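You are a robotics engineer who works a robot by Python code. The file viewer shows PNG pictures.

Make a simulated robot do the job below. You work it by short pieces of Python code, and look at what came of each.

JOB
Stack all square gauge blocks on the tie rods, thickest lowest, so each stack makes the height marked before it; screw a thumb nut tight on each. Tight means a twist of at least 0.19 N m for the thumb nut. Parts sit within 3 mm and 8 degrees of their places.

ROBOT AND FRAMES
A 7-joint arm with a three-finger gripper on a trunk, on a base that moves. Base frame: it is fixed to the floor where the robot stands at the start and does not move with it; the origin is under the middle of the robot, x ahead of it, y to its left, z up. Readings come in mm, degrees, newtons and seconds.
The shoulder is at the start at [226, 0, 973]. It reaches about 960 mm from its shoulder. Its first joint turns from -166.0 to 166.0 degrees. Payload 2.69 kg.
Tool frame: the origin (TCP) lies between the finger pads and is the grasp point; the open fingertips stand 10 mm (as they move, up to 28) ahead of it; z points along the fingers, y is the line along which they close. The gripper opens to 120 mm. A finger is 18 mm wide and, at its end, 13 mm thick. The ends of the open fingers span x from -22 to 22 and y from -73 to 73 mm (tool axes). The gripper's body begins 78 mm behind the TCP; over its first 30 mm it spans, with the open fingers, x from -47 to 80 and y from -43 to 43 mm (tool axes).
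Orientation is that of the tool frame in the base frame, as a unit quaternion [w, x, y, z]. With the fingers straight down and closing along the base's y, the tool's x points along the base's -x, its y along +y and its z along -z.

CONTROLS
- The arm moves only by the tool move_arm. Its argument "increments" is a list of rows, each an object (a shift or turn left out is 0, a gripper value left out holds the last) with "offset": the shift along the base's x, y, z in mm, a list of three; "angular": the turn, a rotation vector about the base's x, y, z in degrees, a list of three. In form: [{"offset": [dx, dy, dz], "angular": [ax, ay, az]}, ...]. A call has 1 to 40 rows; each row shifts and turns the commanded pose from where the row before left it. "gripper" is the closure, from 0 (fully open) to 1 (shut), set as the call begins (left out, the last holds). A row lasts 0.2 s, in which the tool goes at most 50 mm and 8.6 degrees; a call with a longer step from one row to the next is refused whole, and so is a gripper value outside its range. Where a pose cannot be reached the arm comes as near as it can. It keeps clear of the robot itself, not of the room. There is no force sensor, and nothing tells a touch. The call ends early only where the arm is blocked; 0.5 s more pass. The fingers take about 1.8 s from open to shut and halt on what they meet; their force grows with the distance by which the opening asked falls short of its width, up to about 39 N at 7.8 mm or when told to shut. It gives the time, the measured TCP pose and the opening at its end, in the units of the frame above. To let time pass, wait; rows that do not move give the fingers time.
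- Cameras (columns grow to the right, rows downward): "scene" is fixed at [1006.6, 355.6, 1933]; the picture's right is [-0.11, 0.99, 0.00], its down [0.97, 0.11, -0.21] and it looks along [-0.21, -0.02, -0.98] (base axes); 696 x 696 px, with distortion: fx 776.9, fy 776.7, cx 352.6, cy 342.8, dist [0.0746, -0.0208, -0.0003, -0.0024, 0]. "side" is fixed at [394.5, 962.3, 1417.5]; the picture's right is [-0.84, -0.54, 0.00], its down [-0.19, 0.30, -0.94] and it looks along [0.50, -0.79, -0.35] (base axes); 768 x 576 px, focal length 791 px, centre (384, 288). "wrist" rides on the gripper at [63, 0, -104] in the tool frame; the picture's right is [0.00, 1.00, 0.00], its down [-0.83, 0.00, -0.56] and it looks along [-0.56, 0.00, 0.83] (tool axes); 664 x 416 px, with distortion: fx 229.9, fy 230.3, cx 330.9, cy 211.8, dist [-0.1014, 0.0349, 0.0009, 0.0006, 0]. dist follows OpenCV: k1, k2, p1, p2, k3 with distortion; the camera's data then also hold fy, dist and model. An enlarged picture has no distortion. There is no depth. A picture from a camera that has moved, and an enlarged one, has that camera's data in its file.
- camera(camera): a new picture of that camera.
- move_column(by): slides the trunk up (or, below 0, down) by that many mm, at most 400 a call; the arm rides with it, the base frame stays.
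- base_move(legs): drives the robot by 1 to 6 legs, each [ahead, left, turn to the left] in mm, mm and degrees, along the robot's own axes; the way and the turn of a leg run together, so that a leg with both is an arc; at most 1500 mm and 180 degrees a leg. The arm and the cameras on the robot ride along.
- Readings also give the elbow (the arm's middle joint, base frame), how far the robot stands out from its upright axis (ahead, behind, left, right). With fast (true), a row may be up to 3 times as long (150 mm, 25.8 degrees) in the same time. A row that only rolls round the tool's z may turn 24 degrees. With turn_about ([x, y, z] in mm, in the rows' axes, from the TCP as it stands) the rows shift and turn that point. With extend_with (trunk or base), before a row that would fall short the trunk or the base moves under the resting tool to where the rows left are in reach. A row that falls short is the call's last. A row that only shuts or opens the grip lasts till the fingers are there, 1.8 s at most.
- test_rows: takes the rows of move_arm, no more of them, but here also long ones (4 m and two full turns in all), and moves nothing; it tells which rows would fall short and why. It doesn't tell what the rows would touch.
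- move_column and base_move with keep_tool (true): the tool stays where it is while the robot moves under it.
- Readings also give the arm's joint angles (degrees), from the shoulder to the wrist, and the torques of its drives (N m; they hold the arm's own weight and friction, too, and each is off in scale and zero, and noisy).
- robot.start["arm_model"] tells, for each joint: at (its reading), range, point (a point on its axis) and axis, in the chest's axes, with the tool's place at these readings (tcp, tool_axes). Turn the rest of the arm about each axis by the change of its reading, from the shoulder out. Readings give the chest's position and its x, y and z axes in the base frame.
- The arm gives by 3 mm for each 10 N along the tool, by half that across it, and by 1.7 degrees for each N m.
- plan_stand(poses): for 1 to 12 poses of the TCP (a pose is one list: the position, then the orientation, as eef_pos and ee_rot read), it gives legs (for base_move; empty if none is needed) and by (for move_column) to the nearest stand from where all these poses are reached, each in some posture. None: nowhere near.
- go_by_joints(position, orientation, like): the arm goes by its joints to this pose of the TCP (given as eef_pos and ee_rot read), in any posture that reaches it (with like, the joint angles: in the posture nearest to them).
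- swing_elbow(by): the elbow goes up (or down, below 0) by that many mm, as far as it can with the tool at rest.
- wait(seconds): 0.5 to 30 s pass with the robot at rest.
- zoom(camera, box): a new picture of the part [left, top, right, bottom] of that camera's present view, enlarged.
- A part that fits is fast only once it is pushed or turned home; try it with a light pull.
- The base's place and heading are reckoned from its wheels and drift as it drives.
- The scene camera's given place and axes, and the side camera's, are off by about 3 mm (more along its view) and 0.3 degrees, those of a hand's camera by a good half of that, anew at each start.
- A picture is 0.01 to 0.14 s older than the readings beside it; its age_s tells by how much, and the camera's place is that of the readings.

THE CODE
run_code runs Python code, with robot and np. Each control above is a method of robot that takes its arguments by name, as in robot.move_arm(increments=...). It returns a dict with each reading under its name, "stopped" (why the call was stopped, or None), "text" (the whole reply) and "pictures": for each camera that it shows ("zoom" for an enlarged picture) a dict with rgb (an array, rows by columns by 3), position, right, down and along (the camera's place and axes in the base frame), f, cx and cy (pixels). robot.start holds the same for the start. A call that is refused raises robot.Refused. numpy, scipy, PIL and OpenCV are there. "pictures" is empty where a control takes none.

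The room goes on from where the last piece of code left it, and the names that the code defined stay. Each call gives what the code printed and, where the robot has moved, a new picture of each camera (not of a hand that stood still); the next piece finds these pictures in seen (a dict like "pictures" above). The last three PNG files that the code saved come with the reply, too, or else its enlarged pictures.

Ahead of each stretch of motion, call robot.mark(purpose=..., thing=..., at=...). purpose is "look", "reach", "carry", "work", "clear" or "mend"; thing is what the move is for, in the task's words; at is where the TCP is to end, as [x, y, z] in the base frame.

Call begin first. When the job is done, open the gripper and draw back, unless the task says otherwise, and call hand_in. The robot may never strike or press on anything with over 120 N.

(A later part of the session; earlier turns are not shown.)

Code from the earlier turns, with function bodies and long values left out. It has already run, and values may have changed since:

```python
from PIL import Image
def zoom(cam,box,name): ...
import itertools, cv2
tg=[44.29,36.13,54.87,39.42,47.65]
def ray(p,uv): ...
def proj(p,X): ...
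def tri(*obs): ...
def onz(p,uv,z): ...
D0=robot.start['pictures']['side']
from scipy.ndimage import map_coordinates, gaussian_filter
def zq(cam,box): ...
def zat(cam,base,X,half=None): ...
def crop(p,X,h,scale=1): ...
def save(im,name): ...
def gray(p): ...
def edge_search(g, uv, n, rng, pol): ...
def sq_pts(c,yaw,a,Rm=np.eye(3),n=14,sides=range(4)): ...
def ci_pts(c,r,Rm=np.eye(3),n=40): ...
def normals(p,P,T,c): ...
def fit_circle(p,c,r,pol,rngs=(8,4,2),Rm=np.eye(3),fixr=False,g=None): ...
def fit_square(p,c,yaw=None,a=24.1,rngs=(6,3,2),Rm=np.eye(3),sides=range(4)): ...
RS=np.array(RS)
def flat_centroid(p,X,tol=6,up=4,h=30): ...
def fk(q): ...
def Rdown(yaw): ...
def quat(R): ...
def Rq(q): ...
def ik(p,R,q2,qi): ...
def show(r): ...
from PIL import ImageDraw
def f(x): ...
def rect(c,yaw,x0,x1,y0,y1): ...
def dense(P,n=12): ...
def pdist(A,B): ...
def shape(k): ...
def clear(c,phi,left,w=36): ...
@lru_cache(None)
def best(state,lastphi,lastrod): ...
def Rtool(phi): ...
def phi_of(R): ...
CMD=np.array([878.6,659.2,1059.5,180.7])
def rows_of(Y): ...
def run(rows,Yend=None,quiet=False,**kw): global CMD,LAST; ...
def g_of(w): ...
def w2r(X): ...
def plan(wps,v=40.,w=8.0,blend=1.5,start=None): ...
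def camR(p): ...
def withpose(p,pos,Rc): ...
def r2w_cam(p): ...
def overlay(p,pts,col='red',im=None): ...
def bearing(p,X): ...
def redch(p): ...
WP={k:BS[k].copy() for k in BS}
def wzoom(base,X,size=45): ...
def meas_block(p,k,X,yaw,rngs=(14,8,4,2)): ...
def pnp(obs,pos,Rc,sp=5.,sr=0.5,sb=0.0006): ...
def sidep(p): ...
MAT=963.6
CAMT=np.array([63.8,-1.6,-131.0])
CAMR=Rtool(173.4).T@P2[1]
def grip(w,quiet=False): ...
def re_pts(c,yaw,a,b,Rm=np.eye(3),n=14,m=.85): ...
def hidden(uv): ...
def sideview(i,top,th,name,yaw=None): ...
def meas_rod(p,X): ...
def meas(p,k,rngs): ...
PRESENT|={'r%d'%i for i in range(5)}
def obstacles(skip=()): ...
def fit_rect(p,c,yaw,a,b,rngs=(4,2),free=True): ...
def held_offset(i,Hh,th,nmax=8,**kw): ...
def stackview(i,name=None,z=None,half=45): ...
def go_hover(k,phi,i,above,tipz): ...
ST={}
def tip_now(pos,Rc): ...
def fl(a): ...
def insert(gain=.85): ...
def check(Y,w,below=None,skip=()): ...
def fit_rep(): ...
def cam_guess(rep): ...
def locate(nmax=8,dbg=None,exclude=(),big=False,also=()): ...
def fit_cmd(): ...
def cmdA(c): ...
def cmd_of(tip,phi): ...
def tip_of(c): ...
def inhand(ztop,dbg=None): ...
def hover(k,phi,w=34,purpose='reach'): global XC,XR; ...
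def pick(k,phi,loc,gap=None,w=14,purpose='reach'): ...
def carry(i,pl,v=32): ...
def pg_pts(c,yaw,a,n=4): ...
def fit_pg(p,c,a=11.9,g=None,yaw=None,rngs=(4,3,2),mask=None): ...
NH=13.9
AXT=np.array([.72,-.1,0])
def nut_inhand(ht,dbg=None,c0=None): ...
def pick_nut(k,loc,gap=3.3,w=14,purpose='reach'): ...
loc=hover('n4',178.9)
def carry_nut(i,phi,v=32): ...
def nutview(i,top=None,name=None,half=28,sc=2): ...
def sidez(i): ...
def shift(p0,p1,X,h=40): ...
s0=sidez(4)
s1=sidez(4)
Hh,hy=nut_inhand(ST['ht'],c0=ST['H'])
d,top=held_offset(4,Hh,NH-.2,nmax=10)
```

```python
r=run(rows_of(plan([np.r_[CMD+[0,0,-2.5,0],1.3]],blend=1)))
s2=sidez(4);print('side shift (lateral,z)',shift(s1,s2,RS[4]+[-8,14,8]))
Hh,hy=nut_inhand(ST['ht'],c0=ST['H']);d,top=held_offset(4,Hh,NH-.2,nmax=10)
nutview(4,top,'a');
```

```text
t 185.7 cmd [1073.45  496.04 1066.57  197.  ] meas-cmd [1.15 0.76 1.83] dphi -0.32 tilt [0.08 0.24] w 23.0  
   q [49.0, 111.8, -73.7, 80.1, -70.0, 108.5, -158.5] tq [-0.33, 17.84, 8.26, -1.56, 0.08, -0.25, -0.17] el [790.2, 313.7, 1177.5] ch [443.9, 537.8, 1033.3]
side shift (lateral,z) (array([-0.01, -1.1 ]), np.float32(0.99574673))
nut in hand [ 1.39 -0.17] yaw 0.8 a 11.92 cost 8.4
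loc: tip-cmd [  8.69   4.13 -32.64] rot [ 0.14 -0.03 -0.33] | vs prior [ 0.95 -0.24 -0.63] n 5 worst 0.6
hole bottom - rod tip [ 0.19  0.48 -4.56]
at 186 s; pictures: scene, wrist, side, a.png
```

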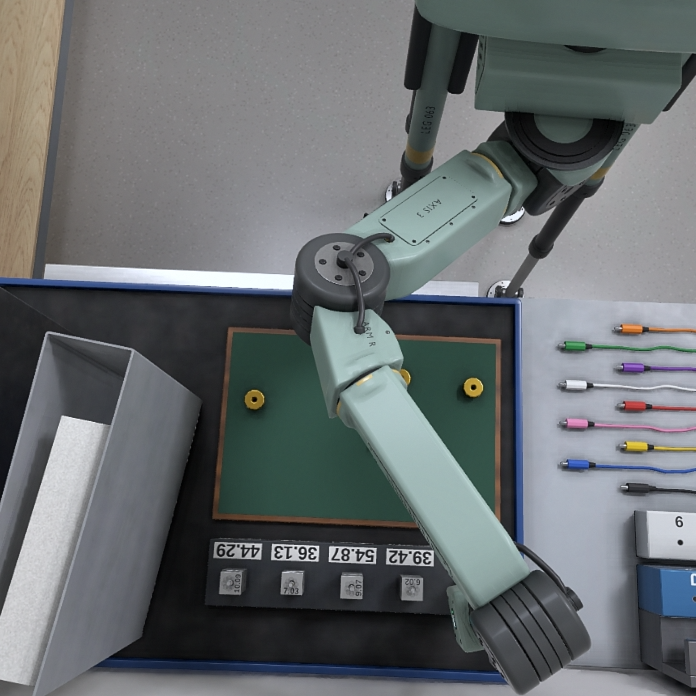

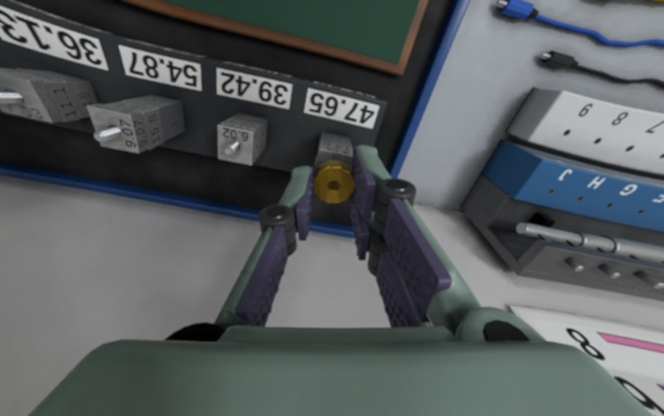

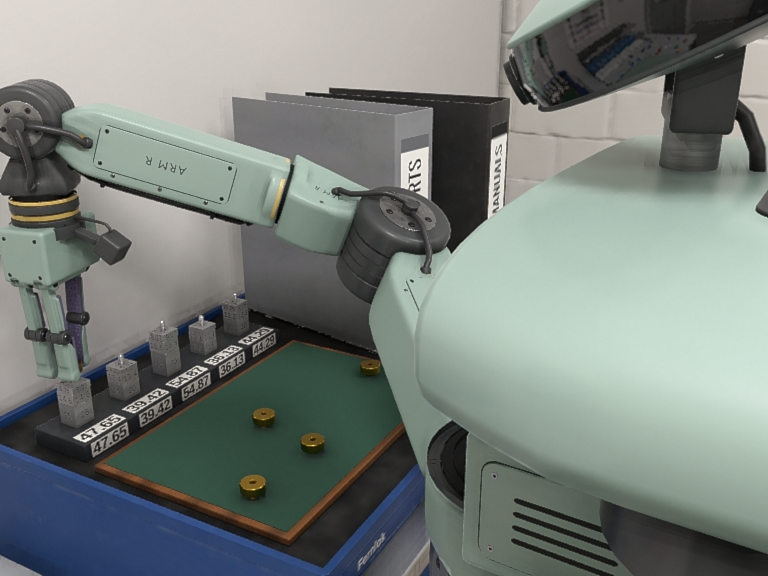

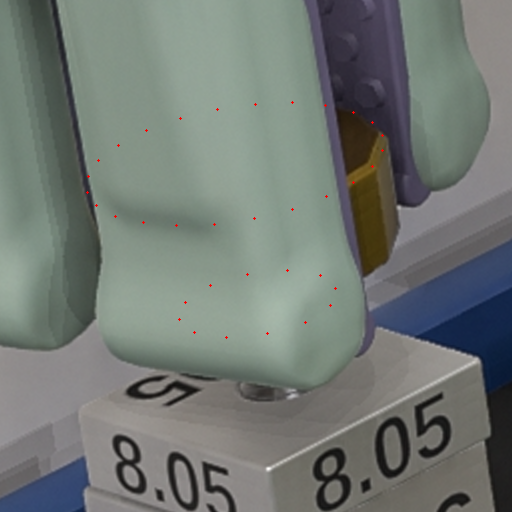

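```python
def roll_rows(ang,first=(0,0,0),last=(0,0,0),vmax=23.5):
    s=np.sign(ang);A=abs(ang);e=min(8.,A/3);mid=A-2*e;n=int(np.ceil(mid/vmax))
    return [{'offset':[float(a) for a in first],'angular':[0,0,float(s*e)]}]+[{'angular':[0,0,float(s*mid/n)]} for _ in range(n)]+[{'offset':[float(a) for a in last],'angular':[0,0,float(s*e)]}]
rows=roll_rows(-320,first=[1072.6-CMD[0],495.9-CMD[1],-.3],last=[0,0,-.3],vmax=19)
print(len(rows),robot.test_rows(increments=rows)['text'])
robot.mark(purpose='work',thing='thumb nut on the 47.65 tie rod',at=fl(CMD-[0,0,7.5,0]))
r=run(rows);print([l for l in r['text'].split('\n') if 'joints allow' in l])
Hh,hy=nut_inhand(ST['ht'],'h',c0=ST['H']);d,top=held_offset(4,Hh,NH-.2,nmax=10)
s3=sidez(4)
nutview(4,top,'a');
```

```text
18 every row is in reach
t 190.1 cmd [1072.6   495.9  1065.97 -123.  ] meas-cmd [0.8  1.8  0.43] dphi 0.13 tilt [0.1  0.05] w 23.0  
   q [51.3, 120.7, -83.5, 80.6, -60.3, 100.1, 157.2] tq [1.07, 17.18, 7.98, -4.49, -0.2, 0.25, -0.14] el [767.7, 326.3, 1222.4] ch [444.5, 536.9, 1032.3]
["joints allow a turn about the tool's z of: [10.0, -330.0]"]
nut in hand [ 1.65 -0.12] yaw -3.6 a 11.96 cost 8.8
loc: tip-cmd [  8.63   4.37 -33.57] rot [-0.07 -0.19  0.1 ] | vs prior [-0.37 -1.15 -0.32] n 3 worst 0.5
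hole bottom - rod tip [-0.32 -0.52 -6.09]
at 190 s; pictures: scene, wrist, side, h.png, a.png
```

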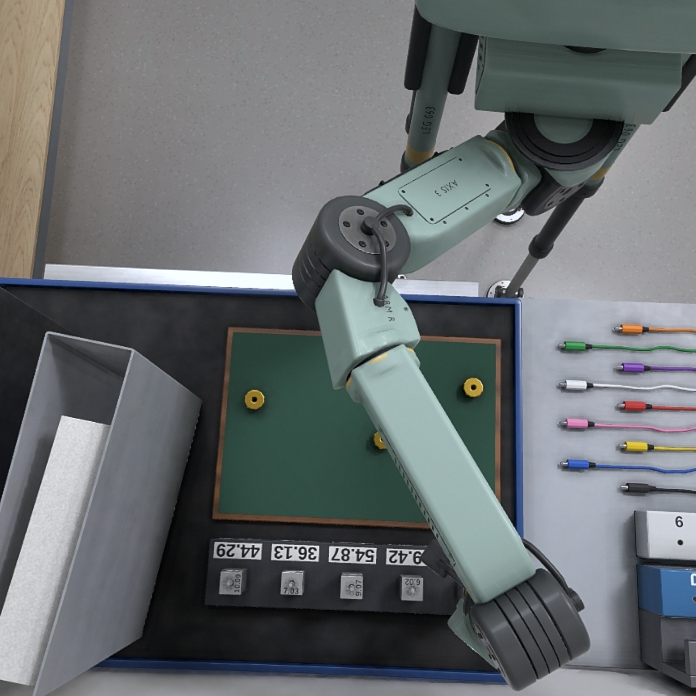

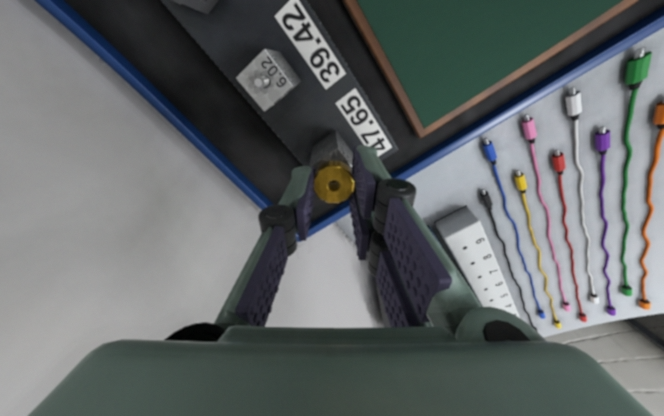

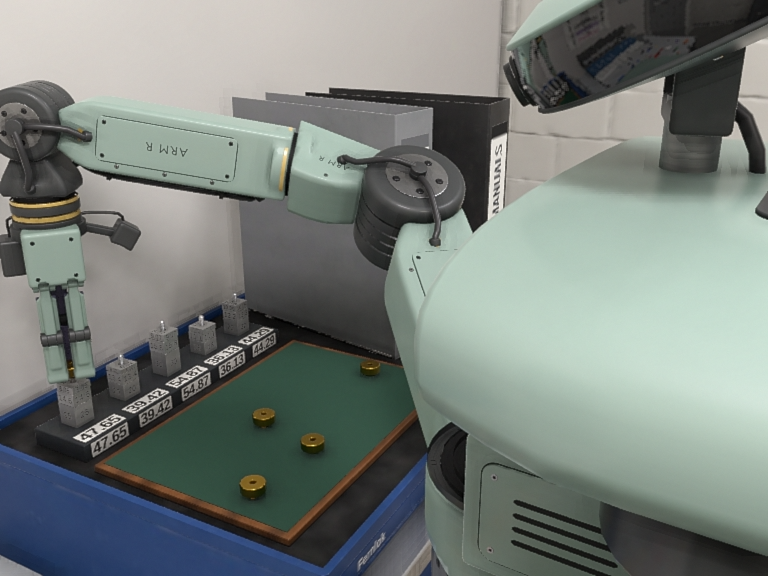

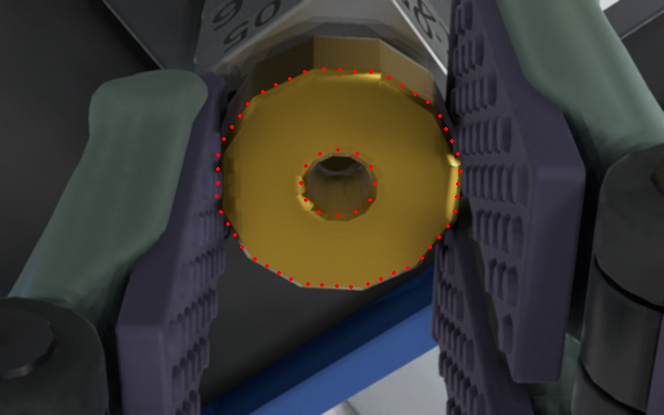

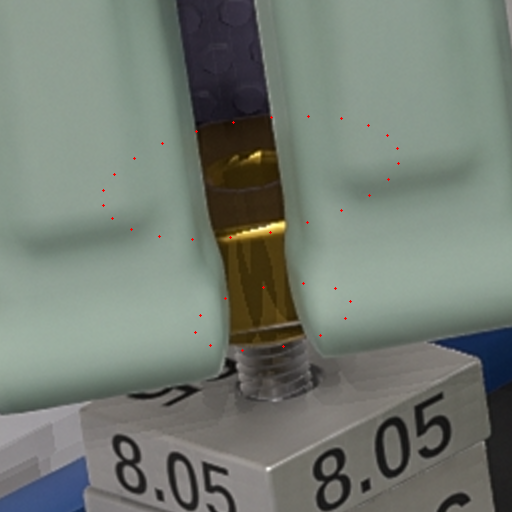

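```python
r=run([{'offset':[0,0,1.3]},{'offset':[0,0,1.2]}])
s4=sidez(4);print('side shift (lateral,z)',shift(s3,s4,RS[4]+[-7,9,6],h=25))
save(np.hstack([crop(s3,RS[4],110,2),crop(s4,RS[4],110,2)]),'a')
```

```text
t 191.0 cmd [1072.6   495.9  1068.47 -123.  ] meas-cmd [ 1.4   1.7  -0.17] dphi 0.13 tilt [0.1  0.05] w 23.0  
   q [51.2, 120.9, -83.5, 80.3, -60.2, 100.3, 157.1] tq [1.36, 18.08, 7.8, -3.9, -0.06, 0.03, -0.15] el [770.4, 322.7, 1221.6] ch [444.4, 536.8, 1032.4]
side shift (lateral,z) (array([-0.03,  1.98]), np.float32(0.99370337))
at 191 s; pictures: scene, wrist, side, a.png
```

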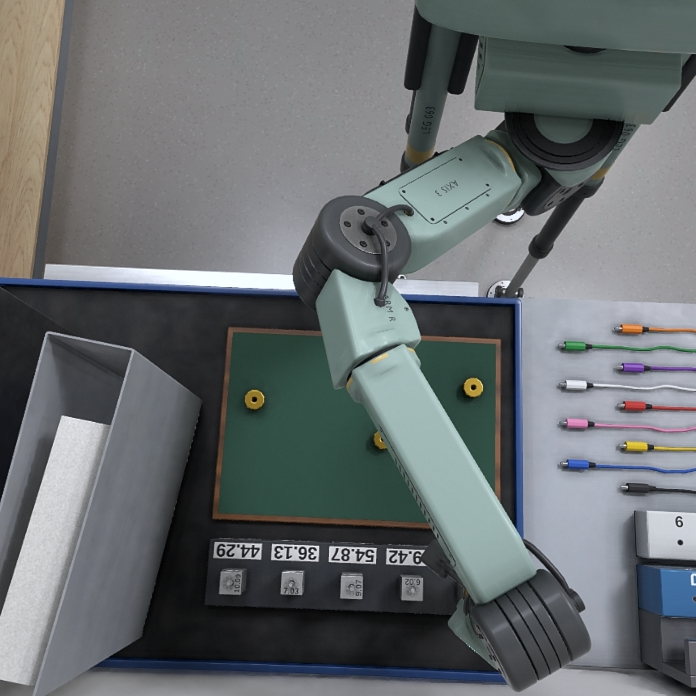

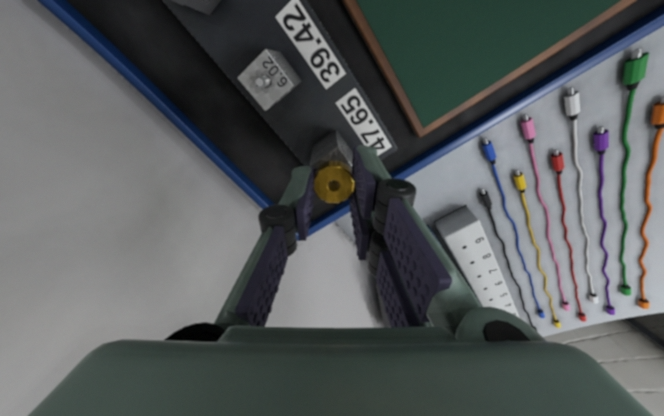

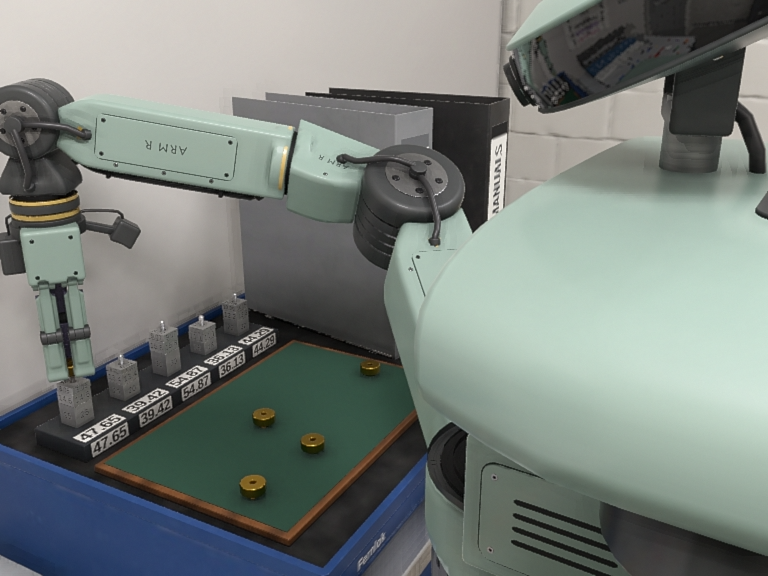

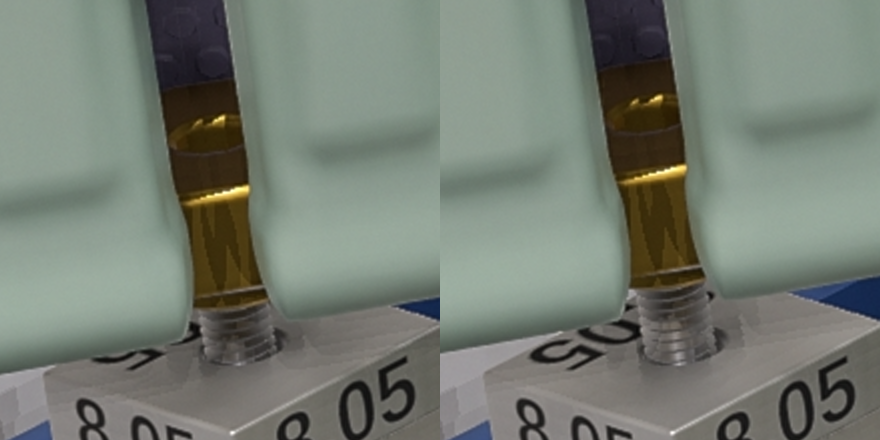

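```python
robot.mark(purpose='work',thing='thumb nut on the 47.65 tie rod',at=fl(CMD-[0,0,4.5,0]))
rows=roll_rows(320,first=[0,0,-1.5],last=[0,0,-1.])+[{'offset':[0,0,-1.]},{'offset':[0,0,-1.]}]
r=run(rows)
s5=sidez(4);print('side shift vs first stop (lateral,z)',shift(s2,s5,RS[4]+[-8,14,7]))
Hh,hy=nut_inhand(ST['ht'],c0=ST['H']);d,top=held_offset(4,Hh,NH-.2,nmax=10)
nutview(4,top,'a');
```

```text
t 194.6 cmd [1072.6   495.9  1063.97  197.  ] meas-cmd [2.5  1.6  0.63] dphi -0.32 tilt [0.42 0.29] w 23.0  
   q [48.9, 109.8, -71.6, 80.8, -72.2, 109.9, -157.7] tq [1.04, 18.09, 7.84, -1.53, 0.29, 0.6, -0.16] el [794.4, 310.7, 1167.6] ch [444.6, 536.8, 1032.2]
side shift vs first stop (lateral,z) (array([ 0.88, -3.03]), np.float32(0.9971877))
nut in hand [ 1.33 -0.25] yaw -0.2 a 11.72 cost 7.4
loc: tip-cmd [  9.58   3.66 -33.89] rot [ 0.22 -0.31 -0.35] | vs prior [-0.94 -0.01  0.3 ] n 5 worst 0.8
hole bottom - rod tip [ 0.29 -0.03 -8.41]
at 195 s; pictures: scene, wrist, side, a.png
```

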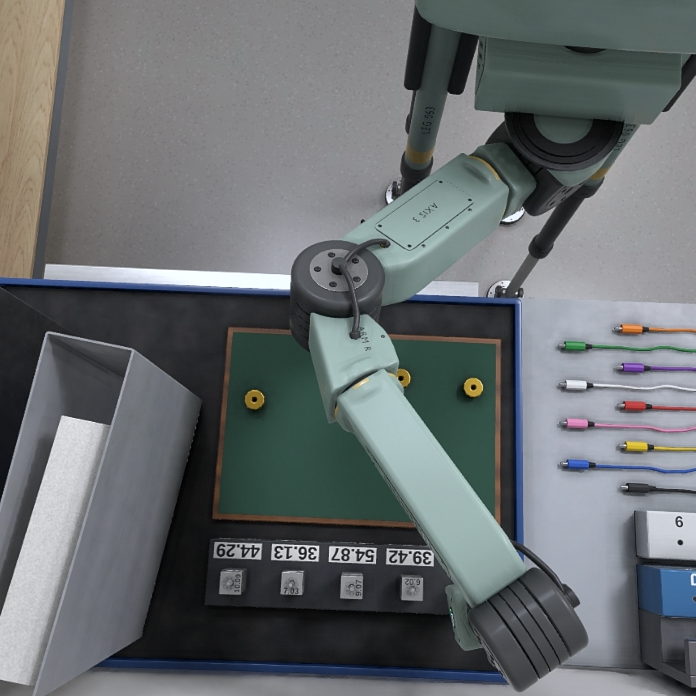

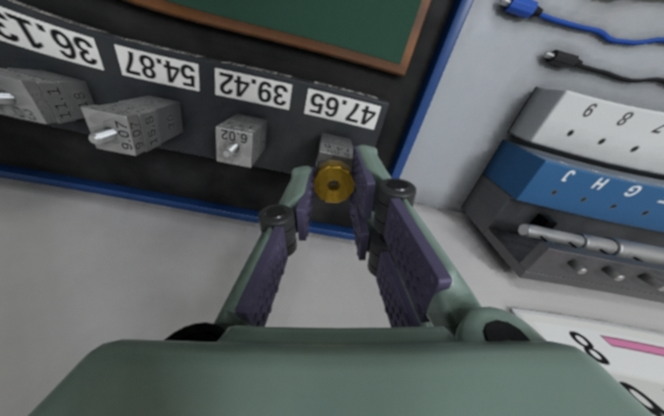

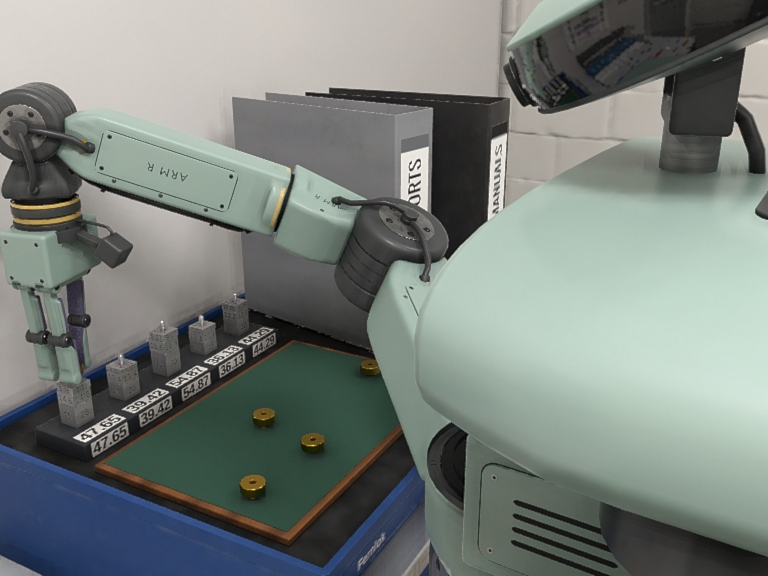

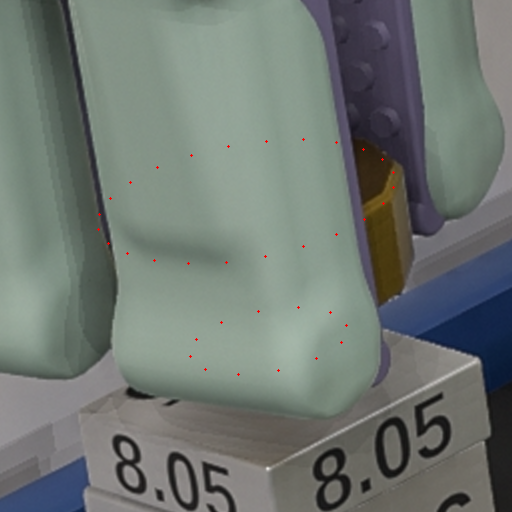

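```python
r=run([{'offset':[0,0,-1.]}]*3)
s6=sidez(4);print('side shift (lateral,z)',shift(s5,s6,RS[4]+[-8,14,4]))
Hh,hy=nut_inhand(ST['ht'],c0=ST['H']);d,top=held_offset(4,Hh,NH-.2,nmax=10)
nutview(4,top,'a');
```

```text
t 195.3 cmd [1072.6   495.9  1060.97  197.  ] meas-cmd [2.5  1.6  3.63] dphi -0.21 tilt [0.4  0.41] w 23.0  
   q [48.9, 109.7, -71.6, 80.9, -72.3, 109.8, -157.7] tq [2.4, 15.5, 6.03, -0.75, 0.13, 0.59, -0.1] el [795.0, 311.4, 1159.7] ch [444.3, 537.0, 1032.3]
side shift (lateral,z) (array([-0.32, -0.69]), np.float32(0.9880506))
nut in hand [ 1.37 -0.26] yaw 1.8 a 11.81 cost 7.1
loc: tip-cmd [  9.62   3.64 -31.02] rot [ 0.26 -0.37 -0.34] | vs prior [-0.83 -0.02  0.29] n 4 worst 0.6
hole bottom - rod tip [ 0.3  -0.05 -8.55]
at 195 s; pictures: scene, wrist, side, a.png
```

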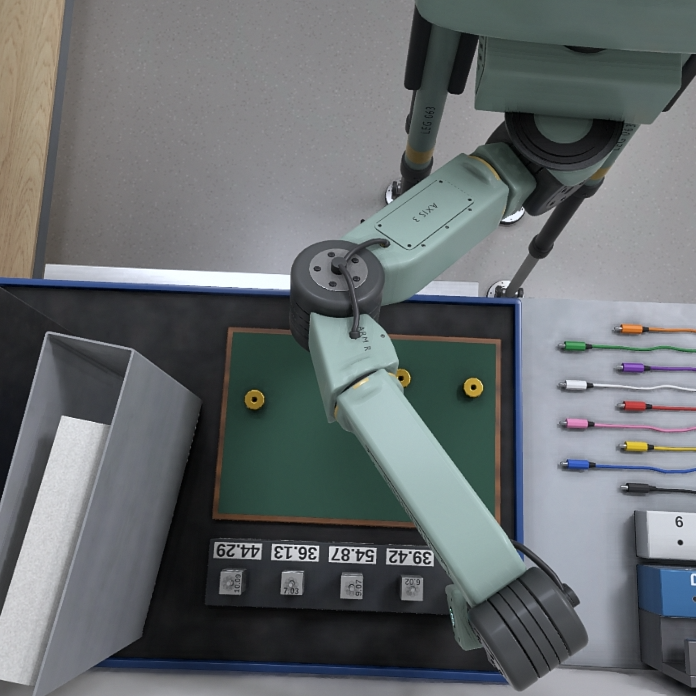

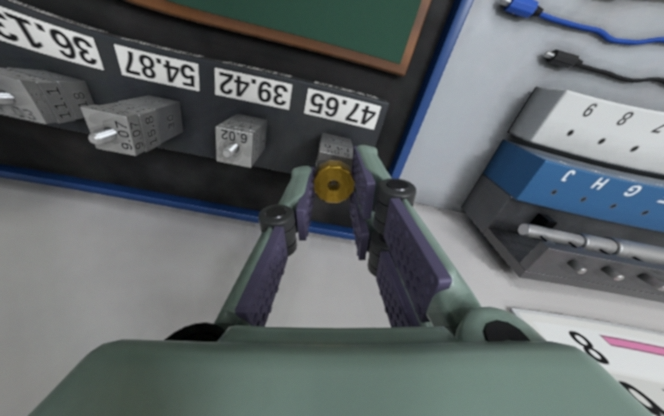

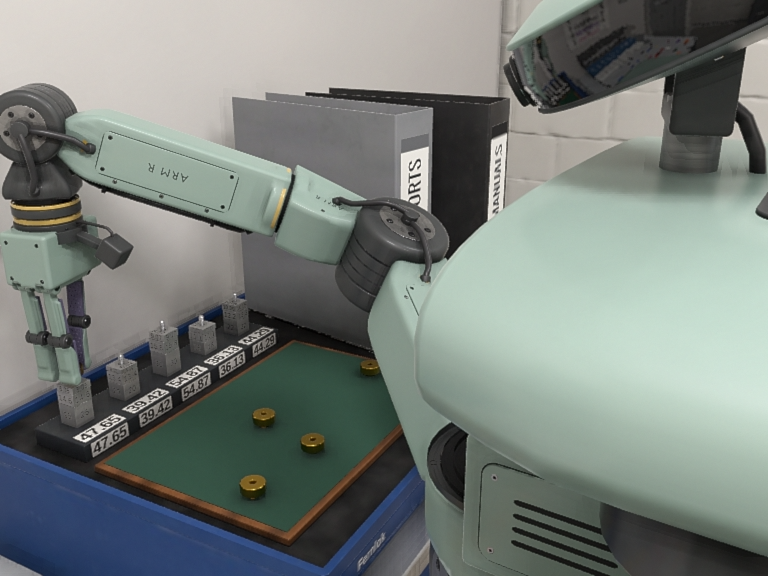

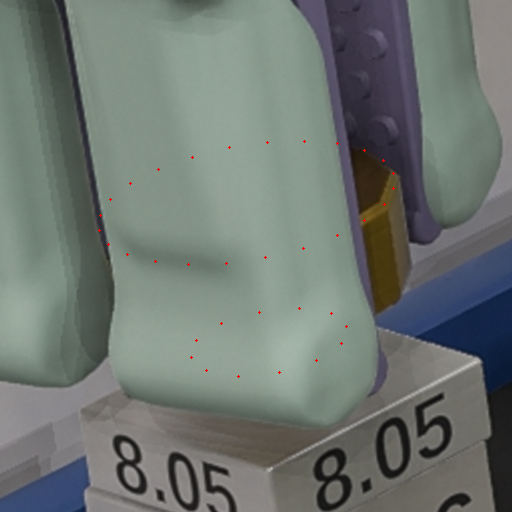

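```python
robot.mark(purpose='work',thing='thumb nut on the 47.65 tie rod',at=fl(CMD))
r=run(roll_rows(-180,first=[0,0,.4],vmax=18),gripper=g_of(19))
s7=sidez(4)
Hh,hy=nut_inhand(ST['ht'],'h',c0=ST['H']);d,top=held_offset(4,Hh,NH-.2,nmax=10)
nutview(4,top,'a');
```

```text
t 198.1 cmd [1072.6   495.9  1061.37   17.  ] meas-cmd [1.3  1.6  2.13] dphi -0.20 tilt [-0.34 -0.05] w 23.0  
   q [50.8, 118.3, -81.5, 80.7, -62.7, 102.1, 18.8] tq [0.25, 16.91, 7.53, -3.6, -0.15, -0.68, -0.07] el [772.7, 320.5, 1212.7] ch [444.8, 538.8, 1034.1]
nut in hand [ 1.47 -0.23] yaw -2.3 a 12.03 cost 5.9
loc: tip-cmd [  6.38   3.08 -32.27] rot [-0.06  0.16 -0.23] | vs prior [0.13 0.26 0.33] n 5 worst 0.8
hole bottom - rod tip [-0.13 -0.28 -9.39]
at 198 s; pictures: scene, wrist, side, h.png, a.png
```

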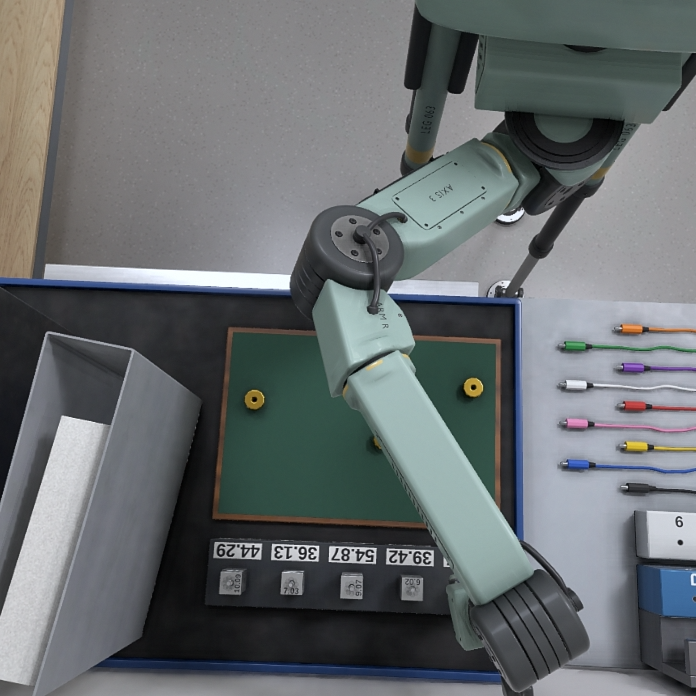

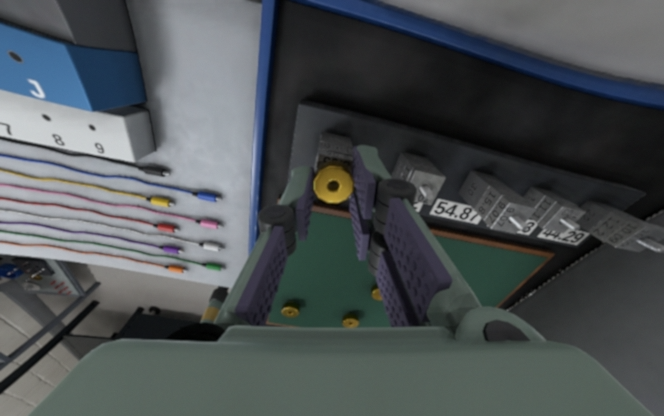

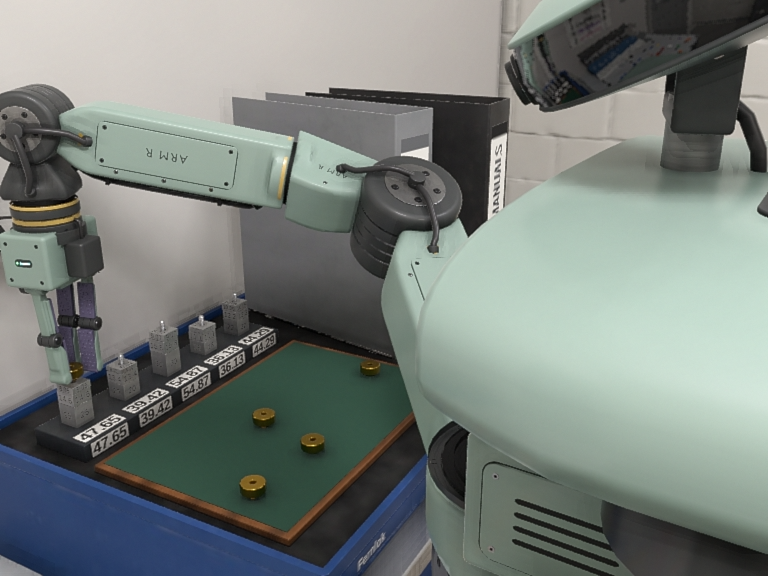

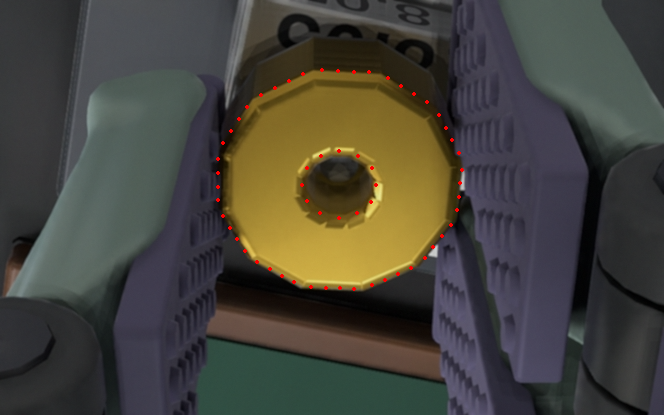

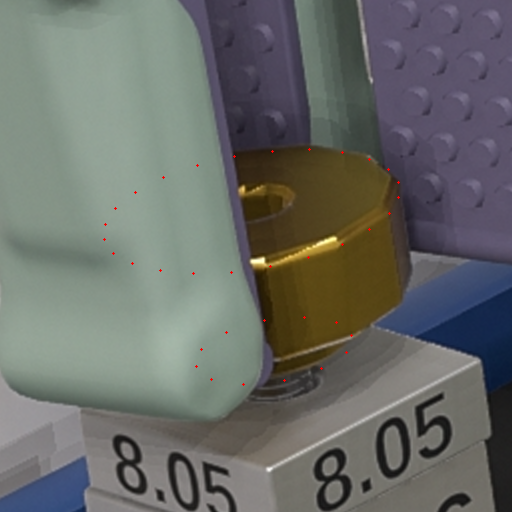

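```python
r=run(roll_rows(-147,vmax=22))
s8=sidez(4)
r=run([{'offset':[0,0,1.5]},{'offset':[0,0,1.5]}])
s9=sidez(4);print('side shift (lateral,z)',shift(s8,s9,RS[4]+[-7,9,3],h=18))
save(np.hstack([crop(s3,RS[4],90,2.5),crop(s8,RS[4],90,2.5),crop(s9,RS[4],90,2.5)]),'a')
```

```text
t 200.0 cmd [1072.6   495.9  1061.37 -130.  ] meas-cmd [2.4  1.8  1.43] dphi -0.20 tilt [0.16 0.2 ] w 23.0  
   q [51.2, 119.6, -83.0, 80.8, -61.3, 100.4, 165.2] tq [2.07, 16.73, 6.59, -3.78, -0.31, 0.01, -0.14] el [766.4, 322.4, 1215.0] ch [444.9, 538.9, 1034.6]
t 200.6 cmd [1072.6   495.9  1064.37 -130.  ] meas-cmd [ 2.4   1.8  -1.57] dphi -0.31 tilt [0.26 0.25] w 23.0  
   q [51.3, 119.6, -82.9, 81.0, -61.2, 100.3, 165.2] tq [1.41, 18.56, 8.36, -4.83, -0.06, 0.56, -0.18] el [766.4, 322.4, 1215.0] ch [445.6, 538.3, 1034.1]
side shift (lateral,z) (array([-0.12,  0.02]), np.float32(0.99096817))
at 201 s; pictures: scene, wrist, side, a.png
```

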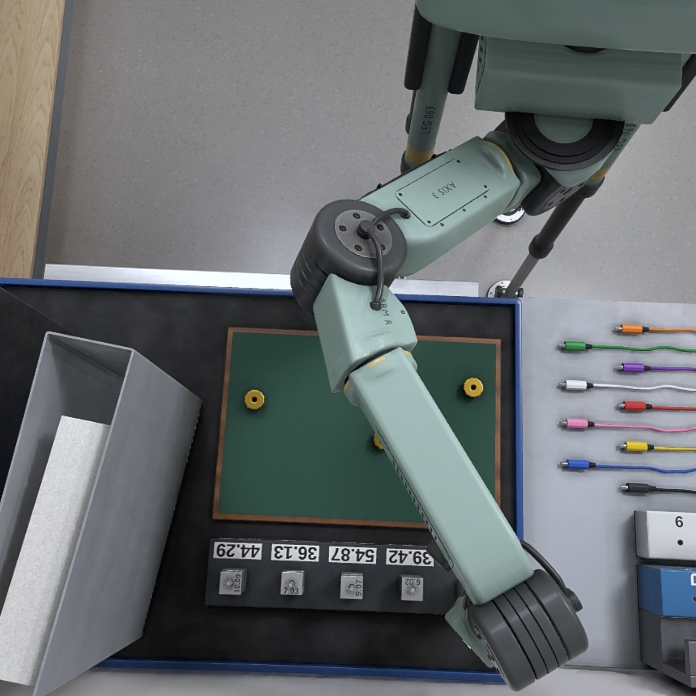

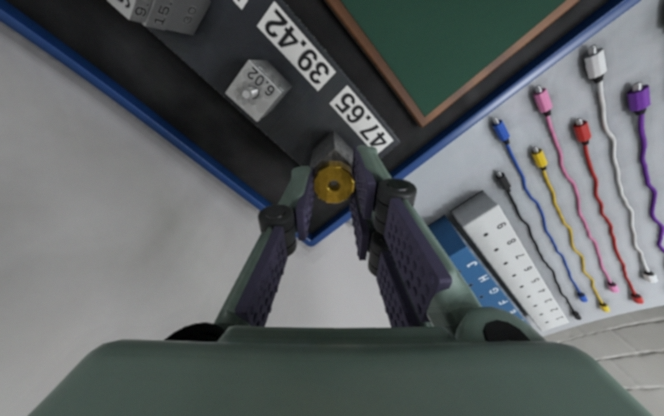

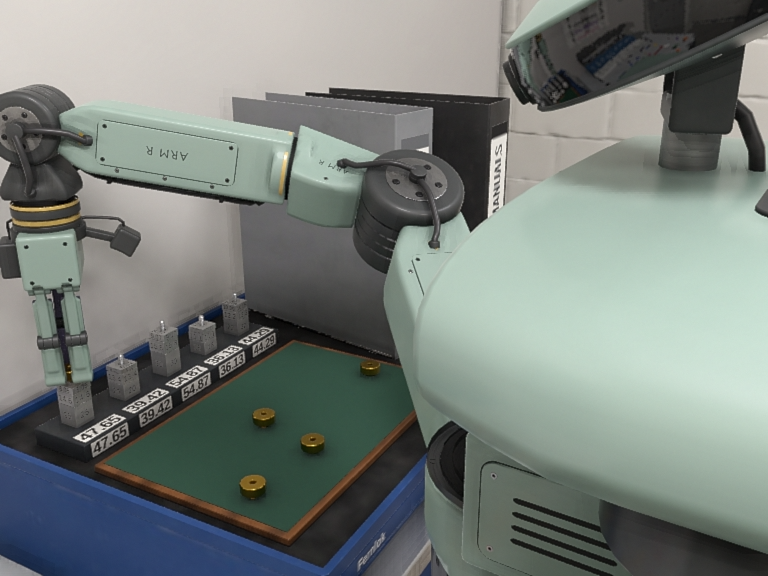

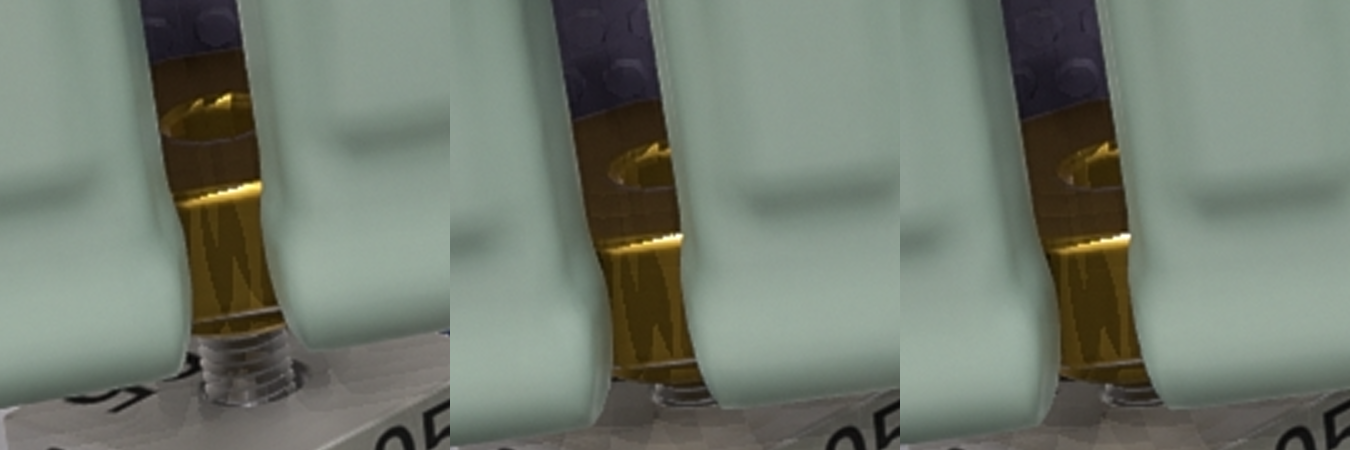

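```python
ZR=[{'offset':[0,0,0]}]
def back(ang,dz=0,dxy=(0,0),w=33):
    return run(ZR+roll_rows(ang,first=[dxy[0],dxy[1],dz]),gripper=g_of(w),quiet=True)
def stroke(ang,dz=-.8,w=19,vmax=23.5,quiet=False):
    return run(ZR+roll_rows(-ang,first=[0,0,dz/2],last=[0,0,dz/2],vmax=vmax),gripper=g_of(w),quiet=quiet)
robot.mark(purpose='work',thing='thumb nut on the 47.65 tie rod',at=fl(CMD-[0,0,4,0]))
r=back(330,dz=-1.7,dxy=(.2,.4));print(r['t'],r['grip_width'],r['joint angles'],r['joint torques'])
sb=sidez(4)
r=stroke(330)
s10=sidez(4);print('side shift (lateral,z)',shift(s9,s10,RS[4]+[-7,9,3],h=18))
Hh,hy=nut_inhand(ST['ht'],c0=ST['H'])
save(np.hstack([crop(sb,RS[4],90,2.5),crop(s9,RS[4],90,2.5),crop(s10,RS[4],90,2.5)]),'a')
```

```text
205.2 32.3 [48.3, 109.5, -71.4, 80.3, -72.7, 110.7, -160.9] [0.55, 17.89, 8.3, -2.31, -0.03, -0.06, -0.16]
t 209.4 cmd [1072.8   496.3  1061.87 -130.  ] meas-cmd [ 1.4  -1.4  -0.67] dphi -0.05 tilt [-0.06 -0.15] w 23.2  
   q [51.2, 119.4, -82.7, 81.0, -61.7, 100.8, 165.3] tq [-0.85, 17.83, 8.55, -3.7, 0.38, -0.48, -0.09] el [770.8, 318.8, 1214.9] ch [445.3, 537.5, 1033.4]
side shift (lateral,z) (array([ 1.38, -0.93]), np.float32(0.939223))
nut in hand [-0.3  -0.31] yaw 1.6 a 11.64 cost 6.2
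at 209 s; pictures: scene, wrist, side, a.png
```

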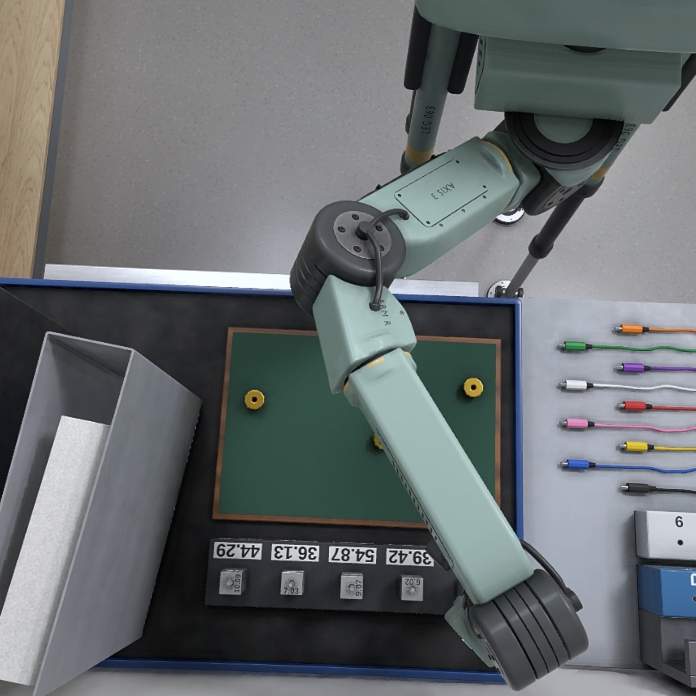

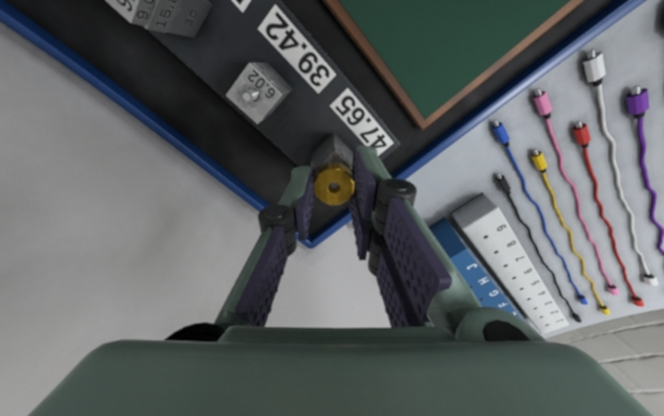

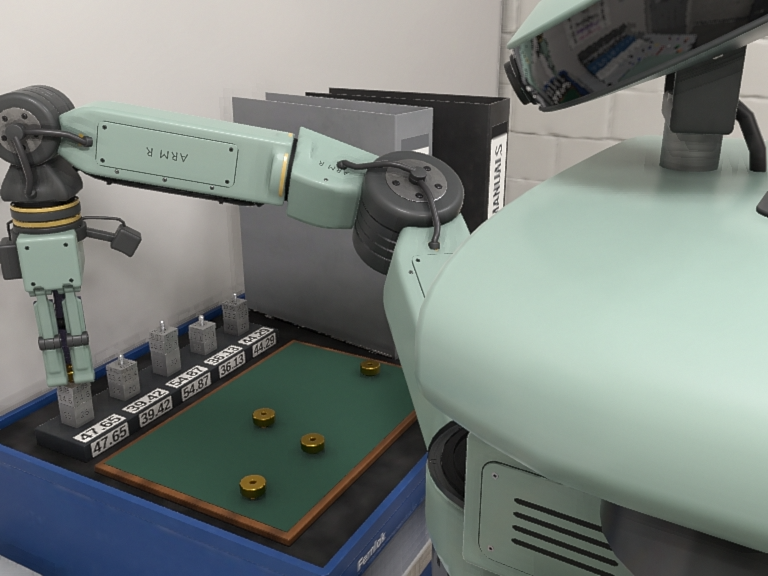

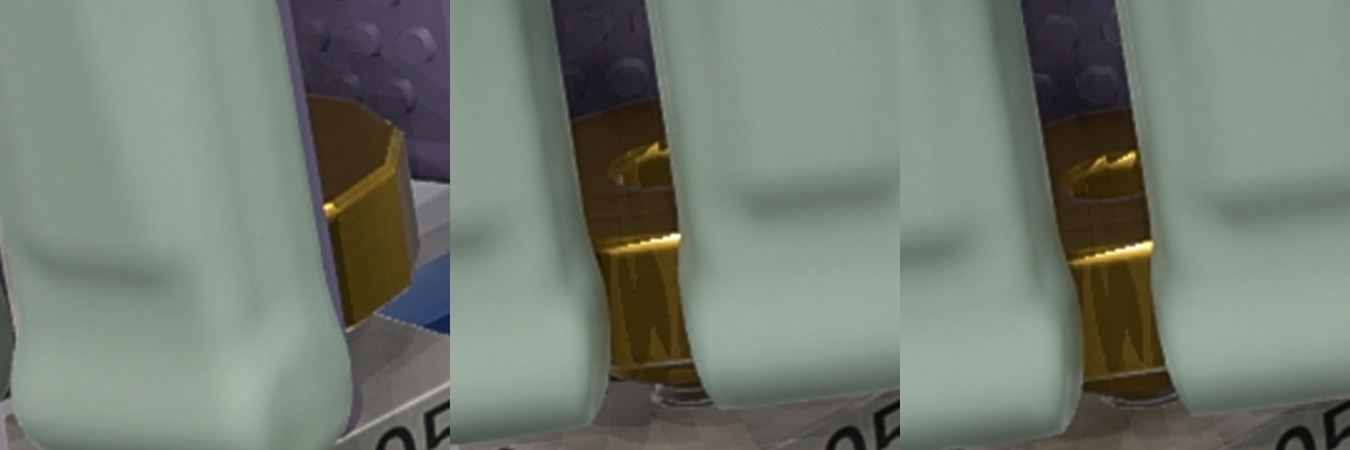

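```python
def tq7(n=6):
    v=[robot.camera(camera='wrist').get('joint torques') for _ in range(n)]
    return [a[6] if a else None for a in v]
print(tq7())
r=back(330,dz=-.5,dxy=(.5,.1))
r=stroke(330,w=20.3)
s11=sidez(4);print(tq7())
Hh,hy=nut_inhand(ST['ht'],c0=AXT+[0,0,ST['H'][2]])
save(np.hstack([crop(s10,RS[4],90,2.5),crop(s11,RS[4],90,2.5)]),'a')
```

```text
[None, None, None, None, None, None]
t 217.9 cmd [1073.3   496.4  1060.57 -130.  ] meas-cmd [ 1.5  -0.6  -0.17] dphi -0.20 tilt [-0.26 -0.25] w 23.6  
   q [51.0, 119.1, -82.5, 80.8, -62.0, 101.2, 165.5] tq [-0.68, 18.82, 9.07, -4.19, 0.45, -0.3, -0.12] el [772.4, 320.3, 1212.2] ch [445.5, 537.4, 1031.7]
[None, None, None, None, None, None]
nut in hand [-0.28 -0.7 ] yaw 7.8 a 11.73 cost 6.6
at 218 s; pictures: scene, wrist, side, a.png
```

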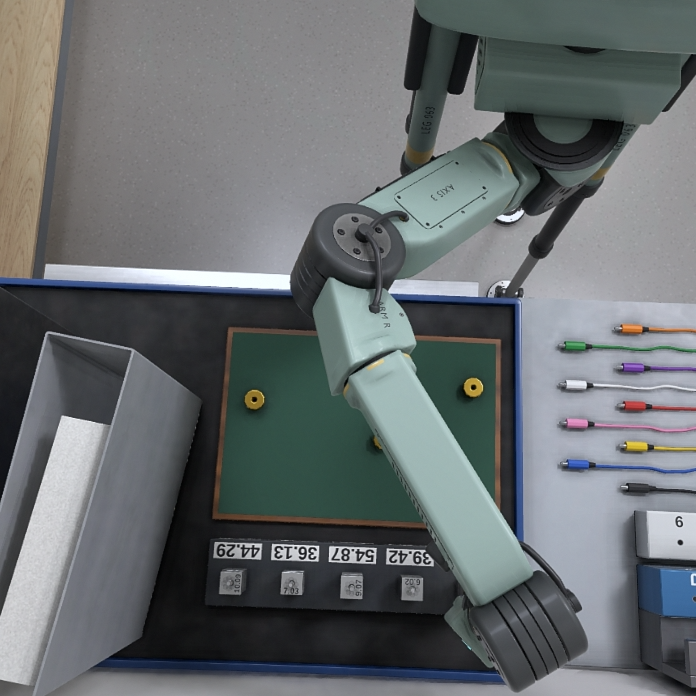

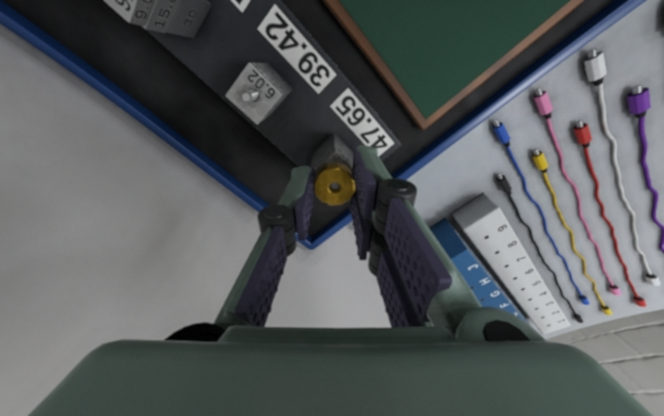

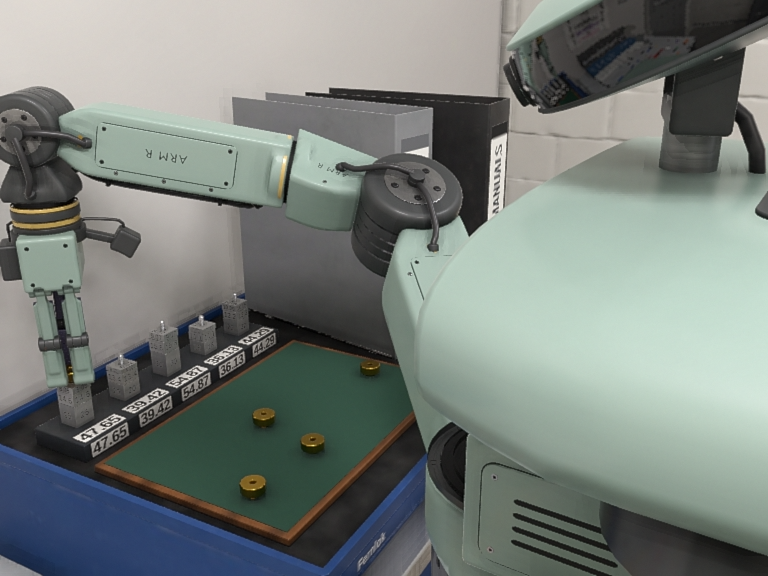

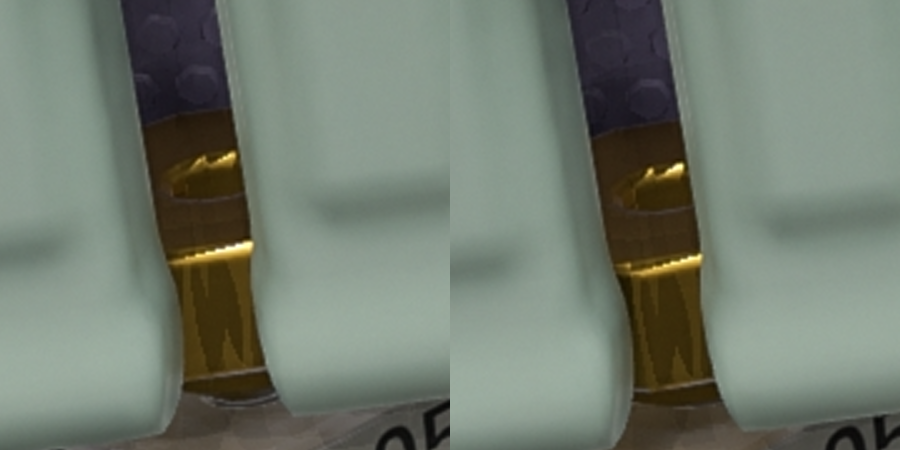

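```python
r=back(308,dz=-.6)
Hh,hy=nut_inhand(ST['ht'],c0=AXT+[0,0,ST['H'][2]]);print('open: tq',r['joint torques'][6])
tot=0
for n,a in enumerate([100,40,40,40,40,40]):
    r=run((ZR if n==0 else [])+roll_rows(-a,vmax=20),quiet=True,**({'gripper':g_of(19)} if n==0 else {}));tot+=a
    print(tot,'tq7',r['joint torques'][6],'q7',r['joint angles'][6],'dphi %.2f'%((phi_of(Rq(r['ee_rot']))-CMD[3]+180)%360-180),'w',r['grip_width'],r['stopped'])
    Hh,hy=nut_inhand(ST['ht'],c0=AXT+[0,0,ST['H'][2]])
    if r['joint torques'][6]>0.03 or r['stopped']: break
nutview(4,None,'a');
```

```text
nut in hand [1.48 0.17] yaw -0.7 a 11.74 cost 7.0
open: tq -0.14
100 tq7 -0.17 q7 -41.2 dphi -0.18 w 23.3 None
nut in hand [ 0.2 -0.3] yaw 0.4 a 12.07 cost 5.9
140 tq7 -0.16 q7 -1.9 dphi -0.19 w 23.3 None
nut in hand [-0.06 -0.25] yaw 1.6 a 12.07 cost 6.2
180 tq7 -0.16 q7 38.6 dphi -0.06 w 23.3 None
nut in hand [-0.17 -0.24] yaw 2.4 a 12.08 cost 4.5
220 tq7 -0.08 q7 78.1 dphi -0.20 w 23.3 None
nut in hand [-0.21 -0.23] yaw 2.5 a 12.05 cost 6.0
260 tq7 -0.21 q7 118.3 dphi 0.19 w 23.3 None
nut in hand [-0.17 -0.28] yaw 2.4 a 12.07 cost 7.3
300 tq7 -0.19 q7 156.2 dphi 0.15 w 23.3 None
nut in hand [-0.53 -0.28] yaw 3.8 a 11.70 cost 7.0
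at 231 s; pictures: scene, wrist, side, a.png
```

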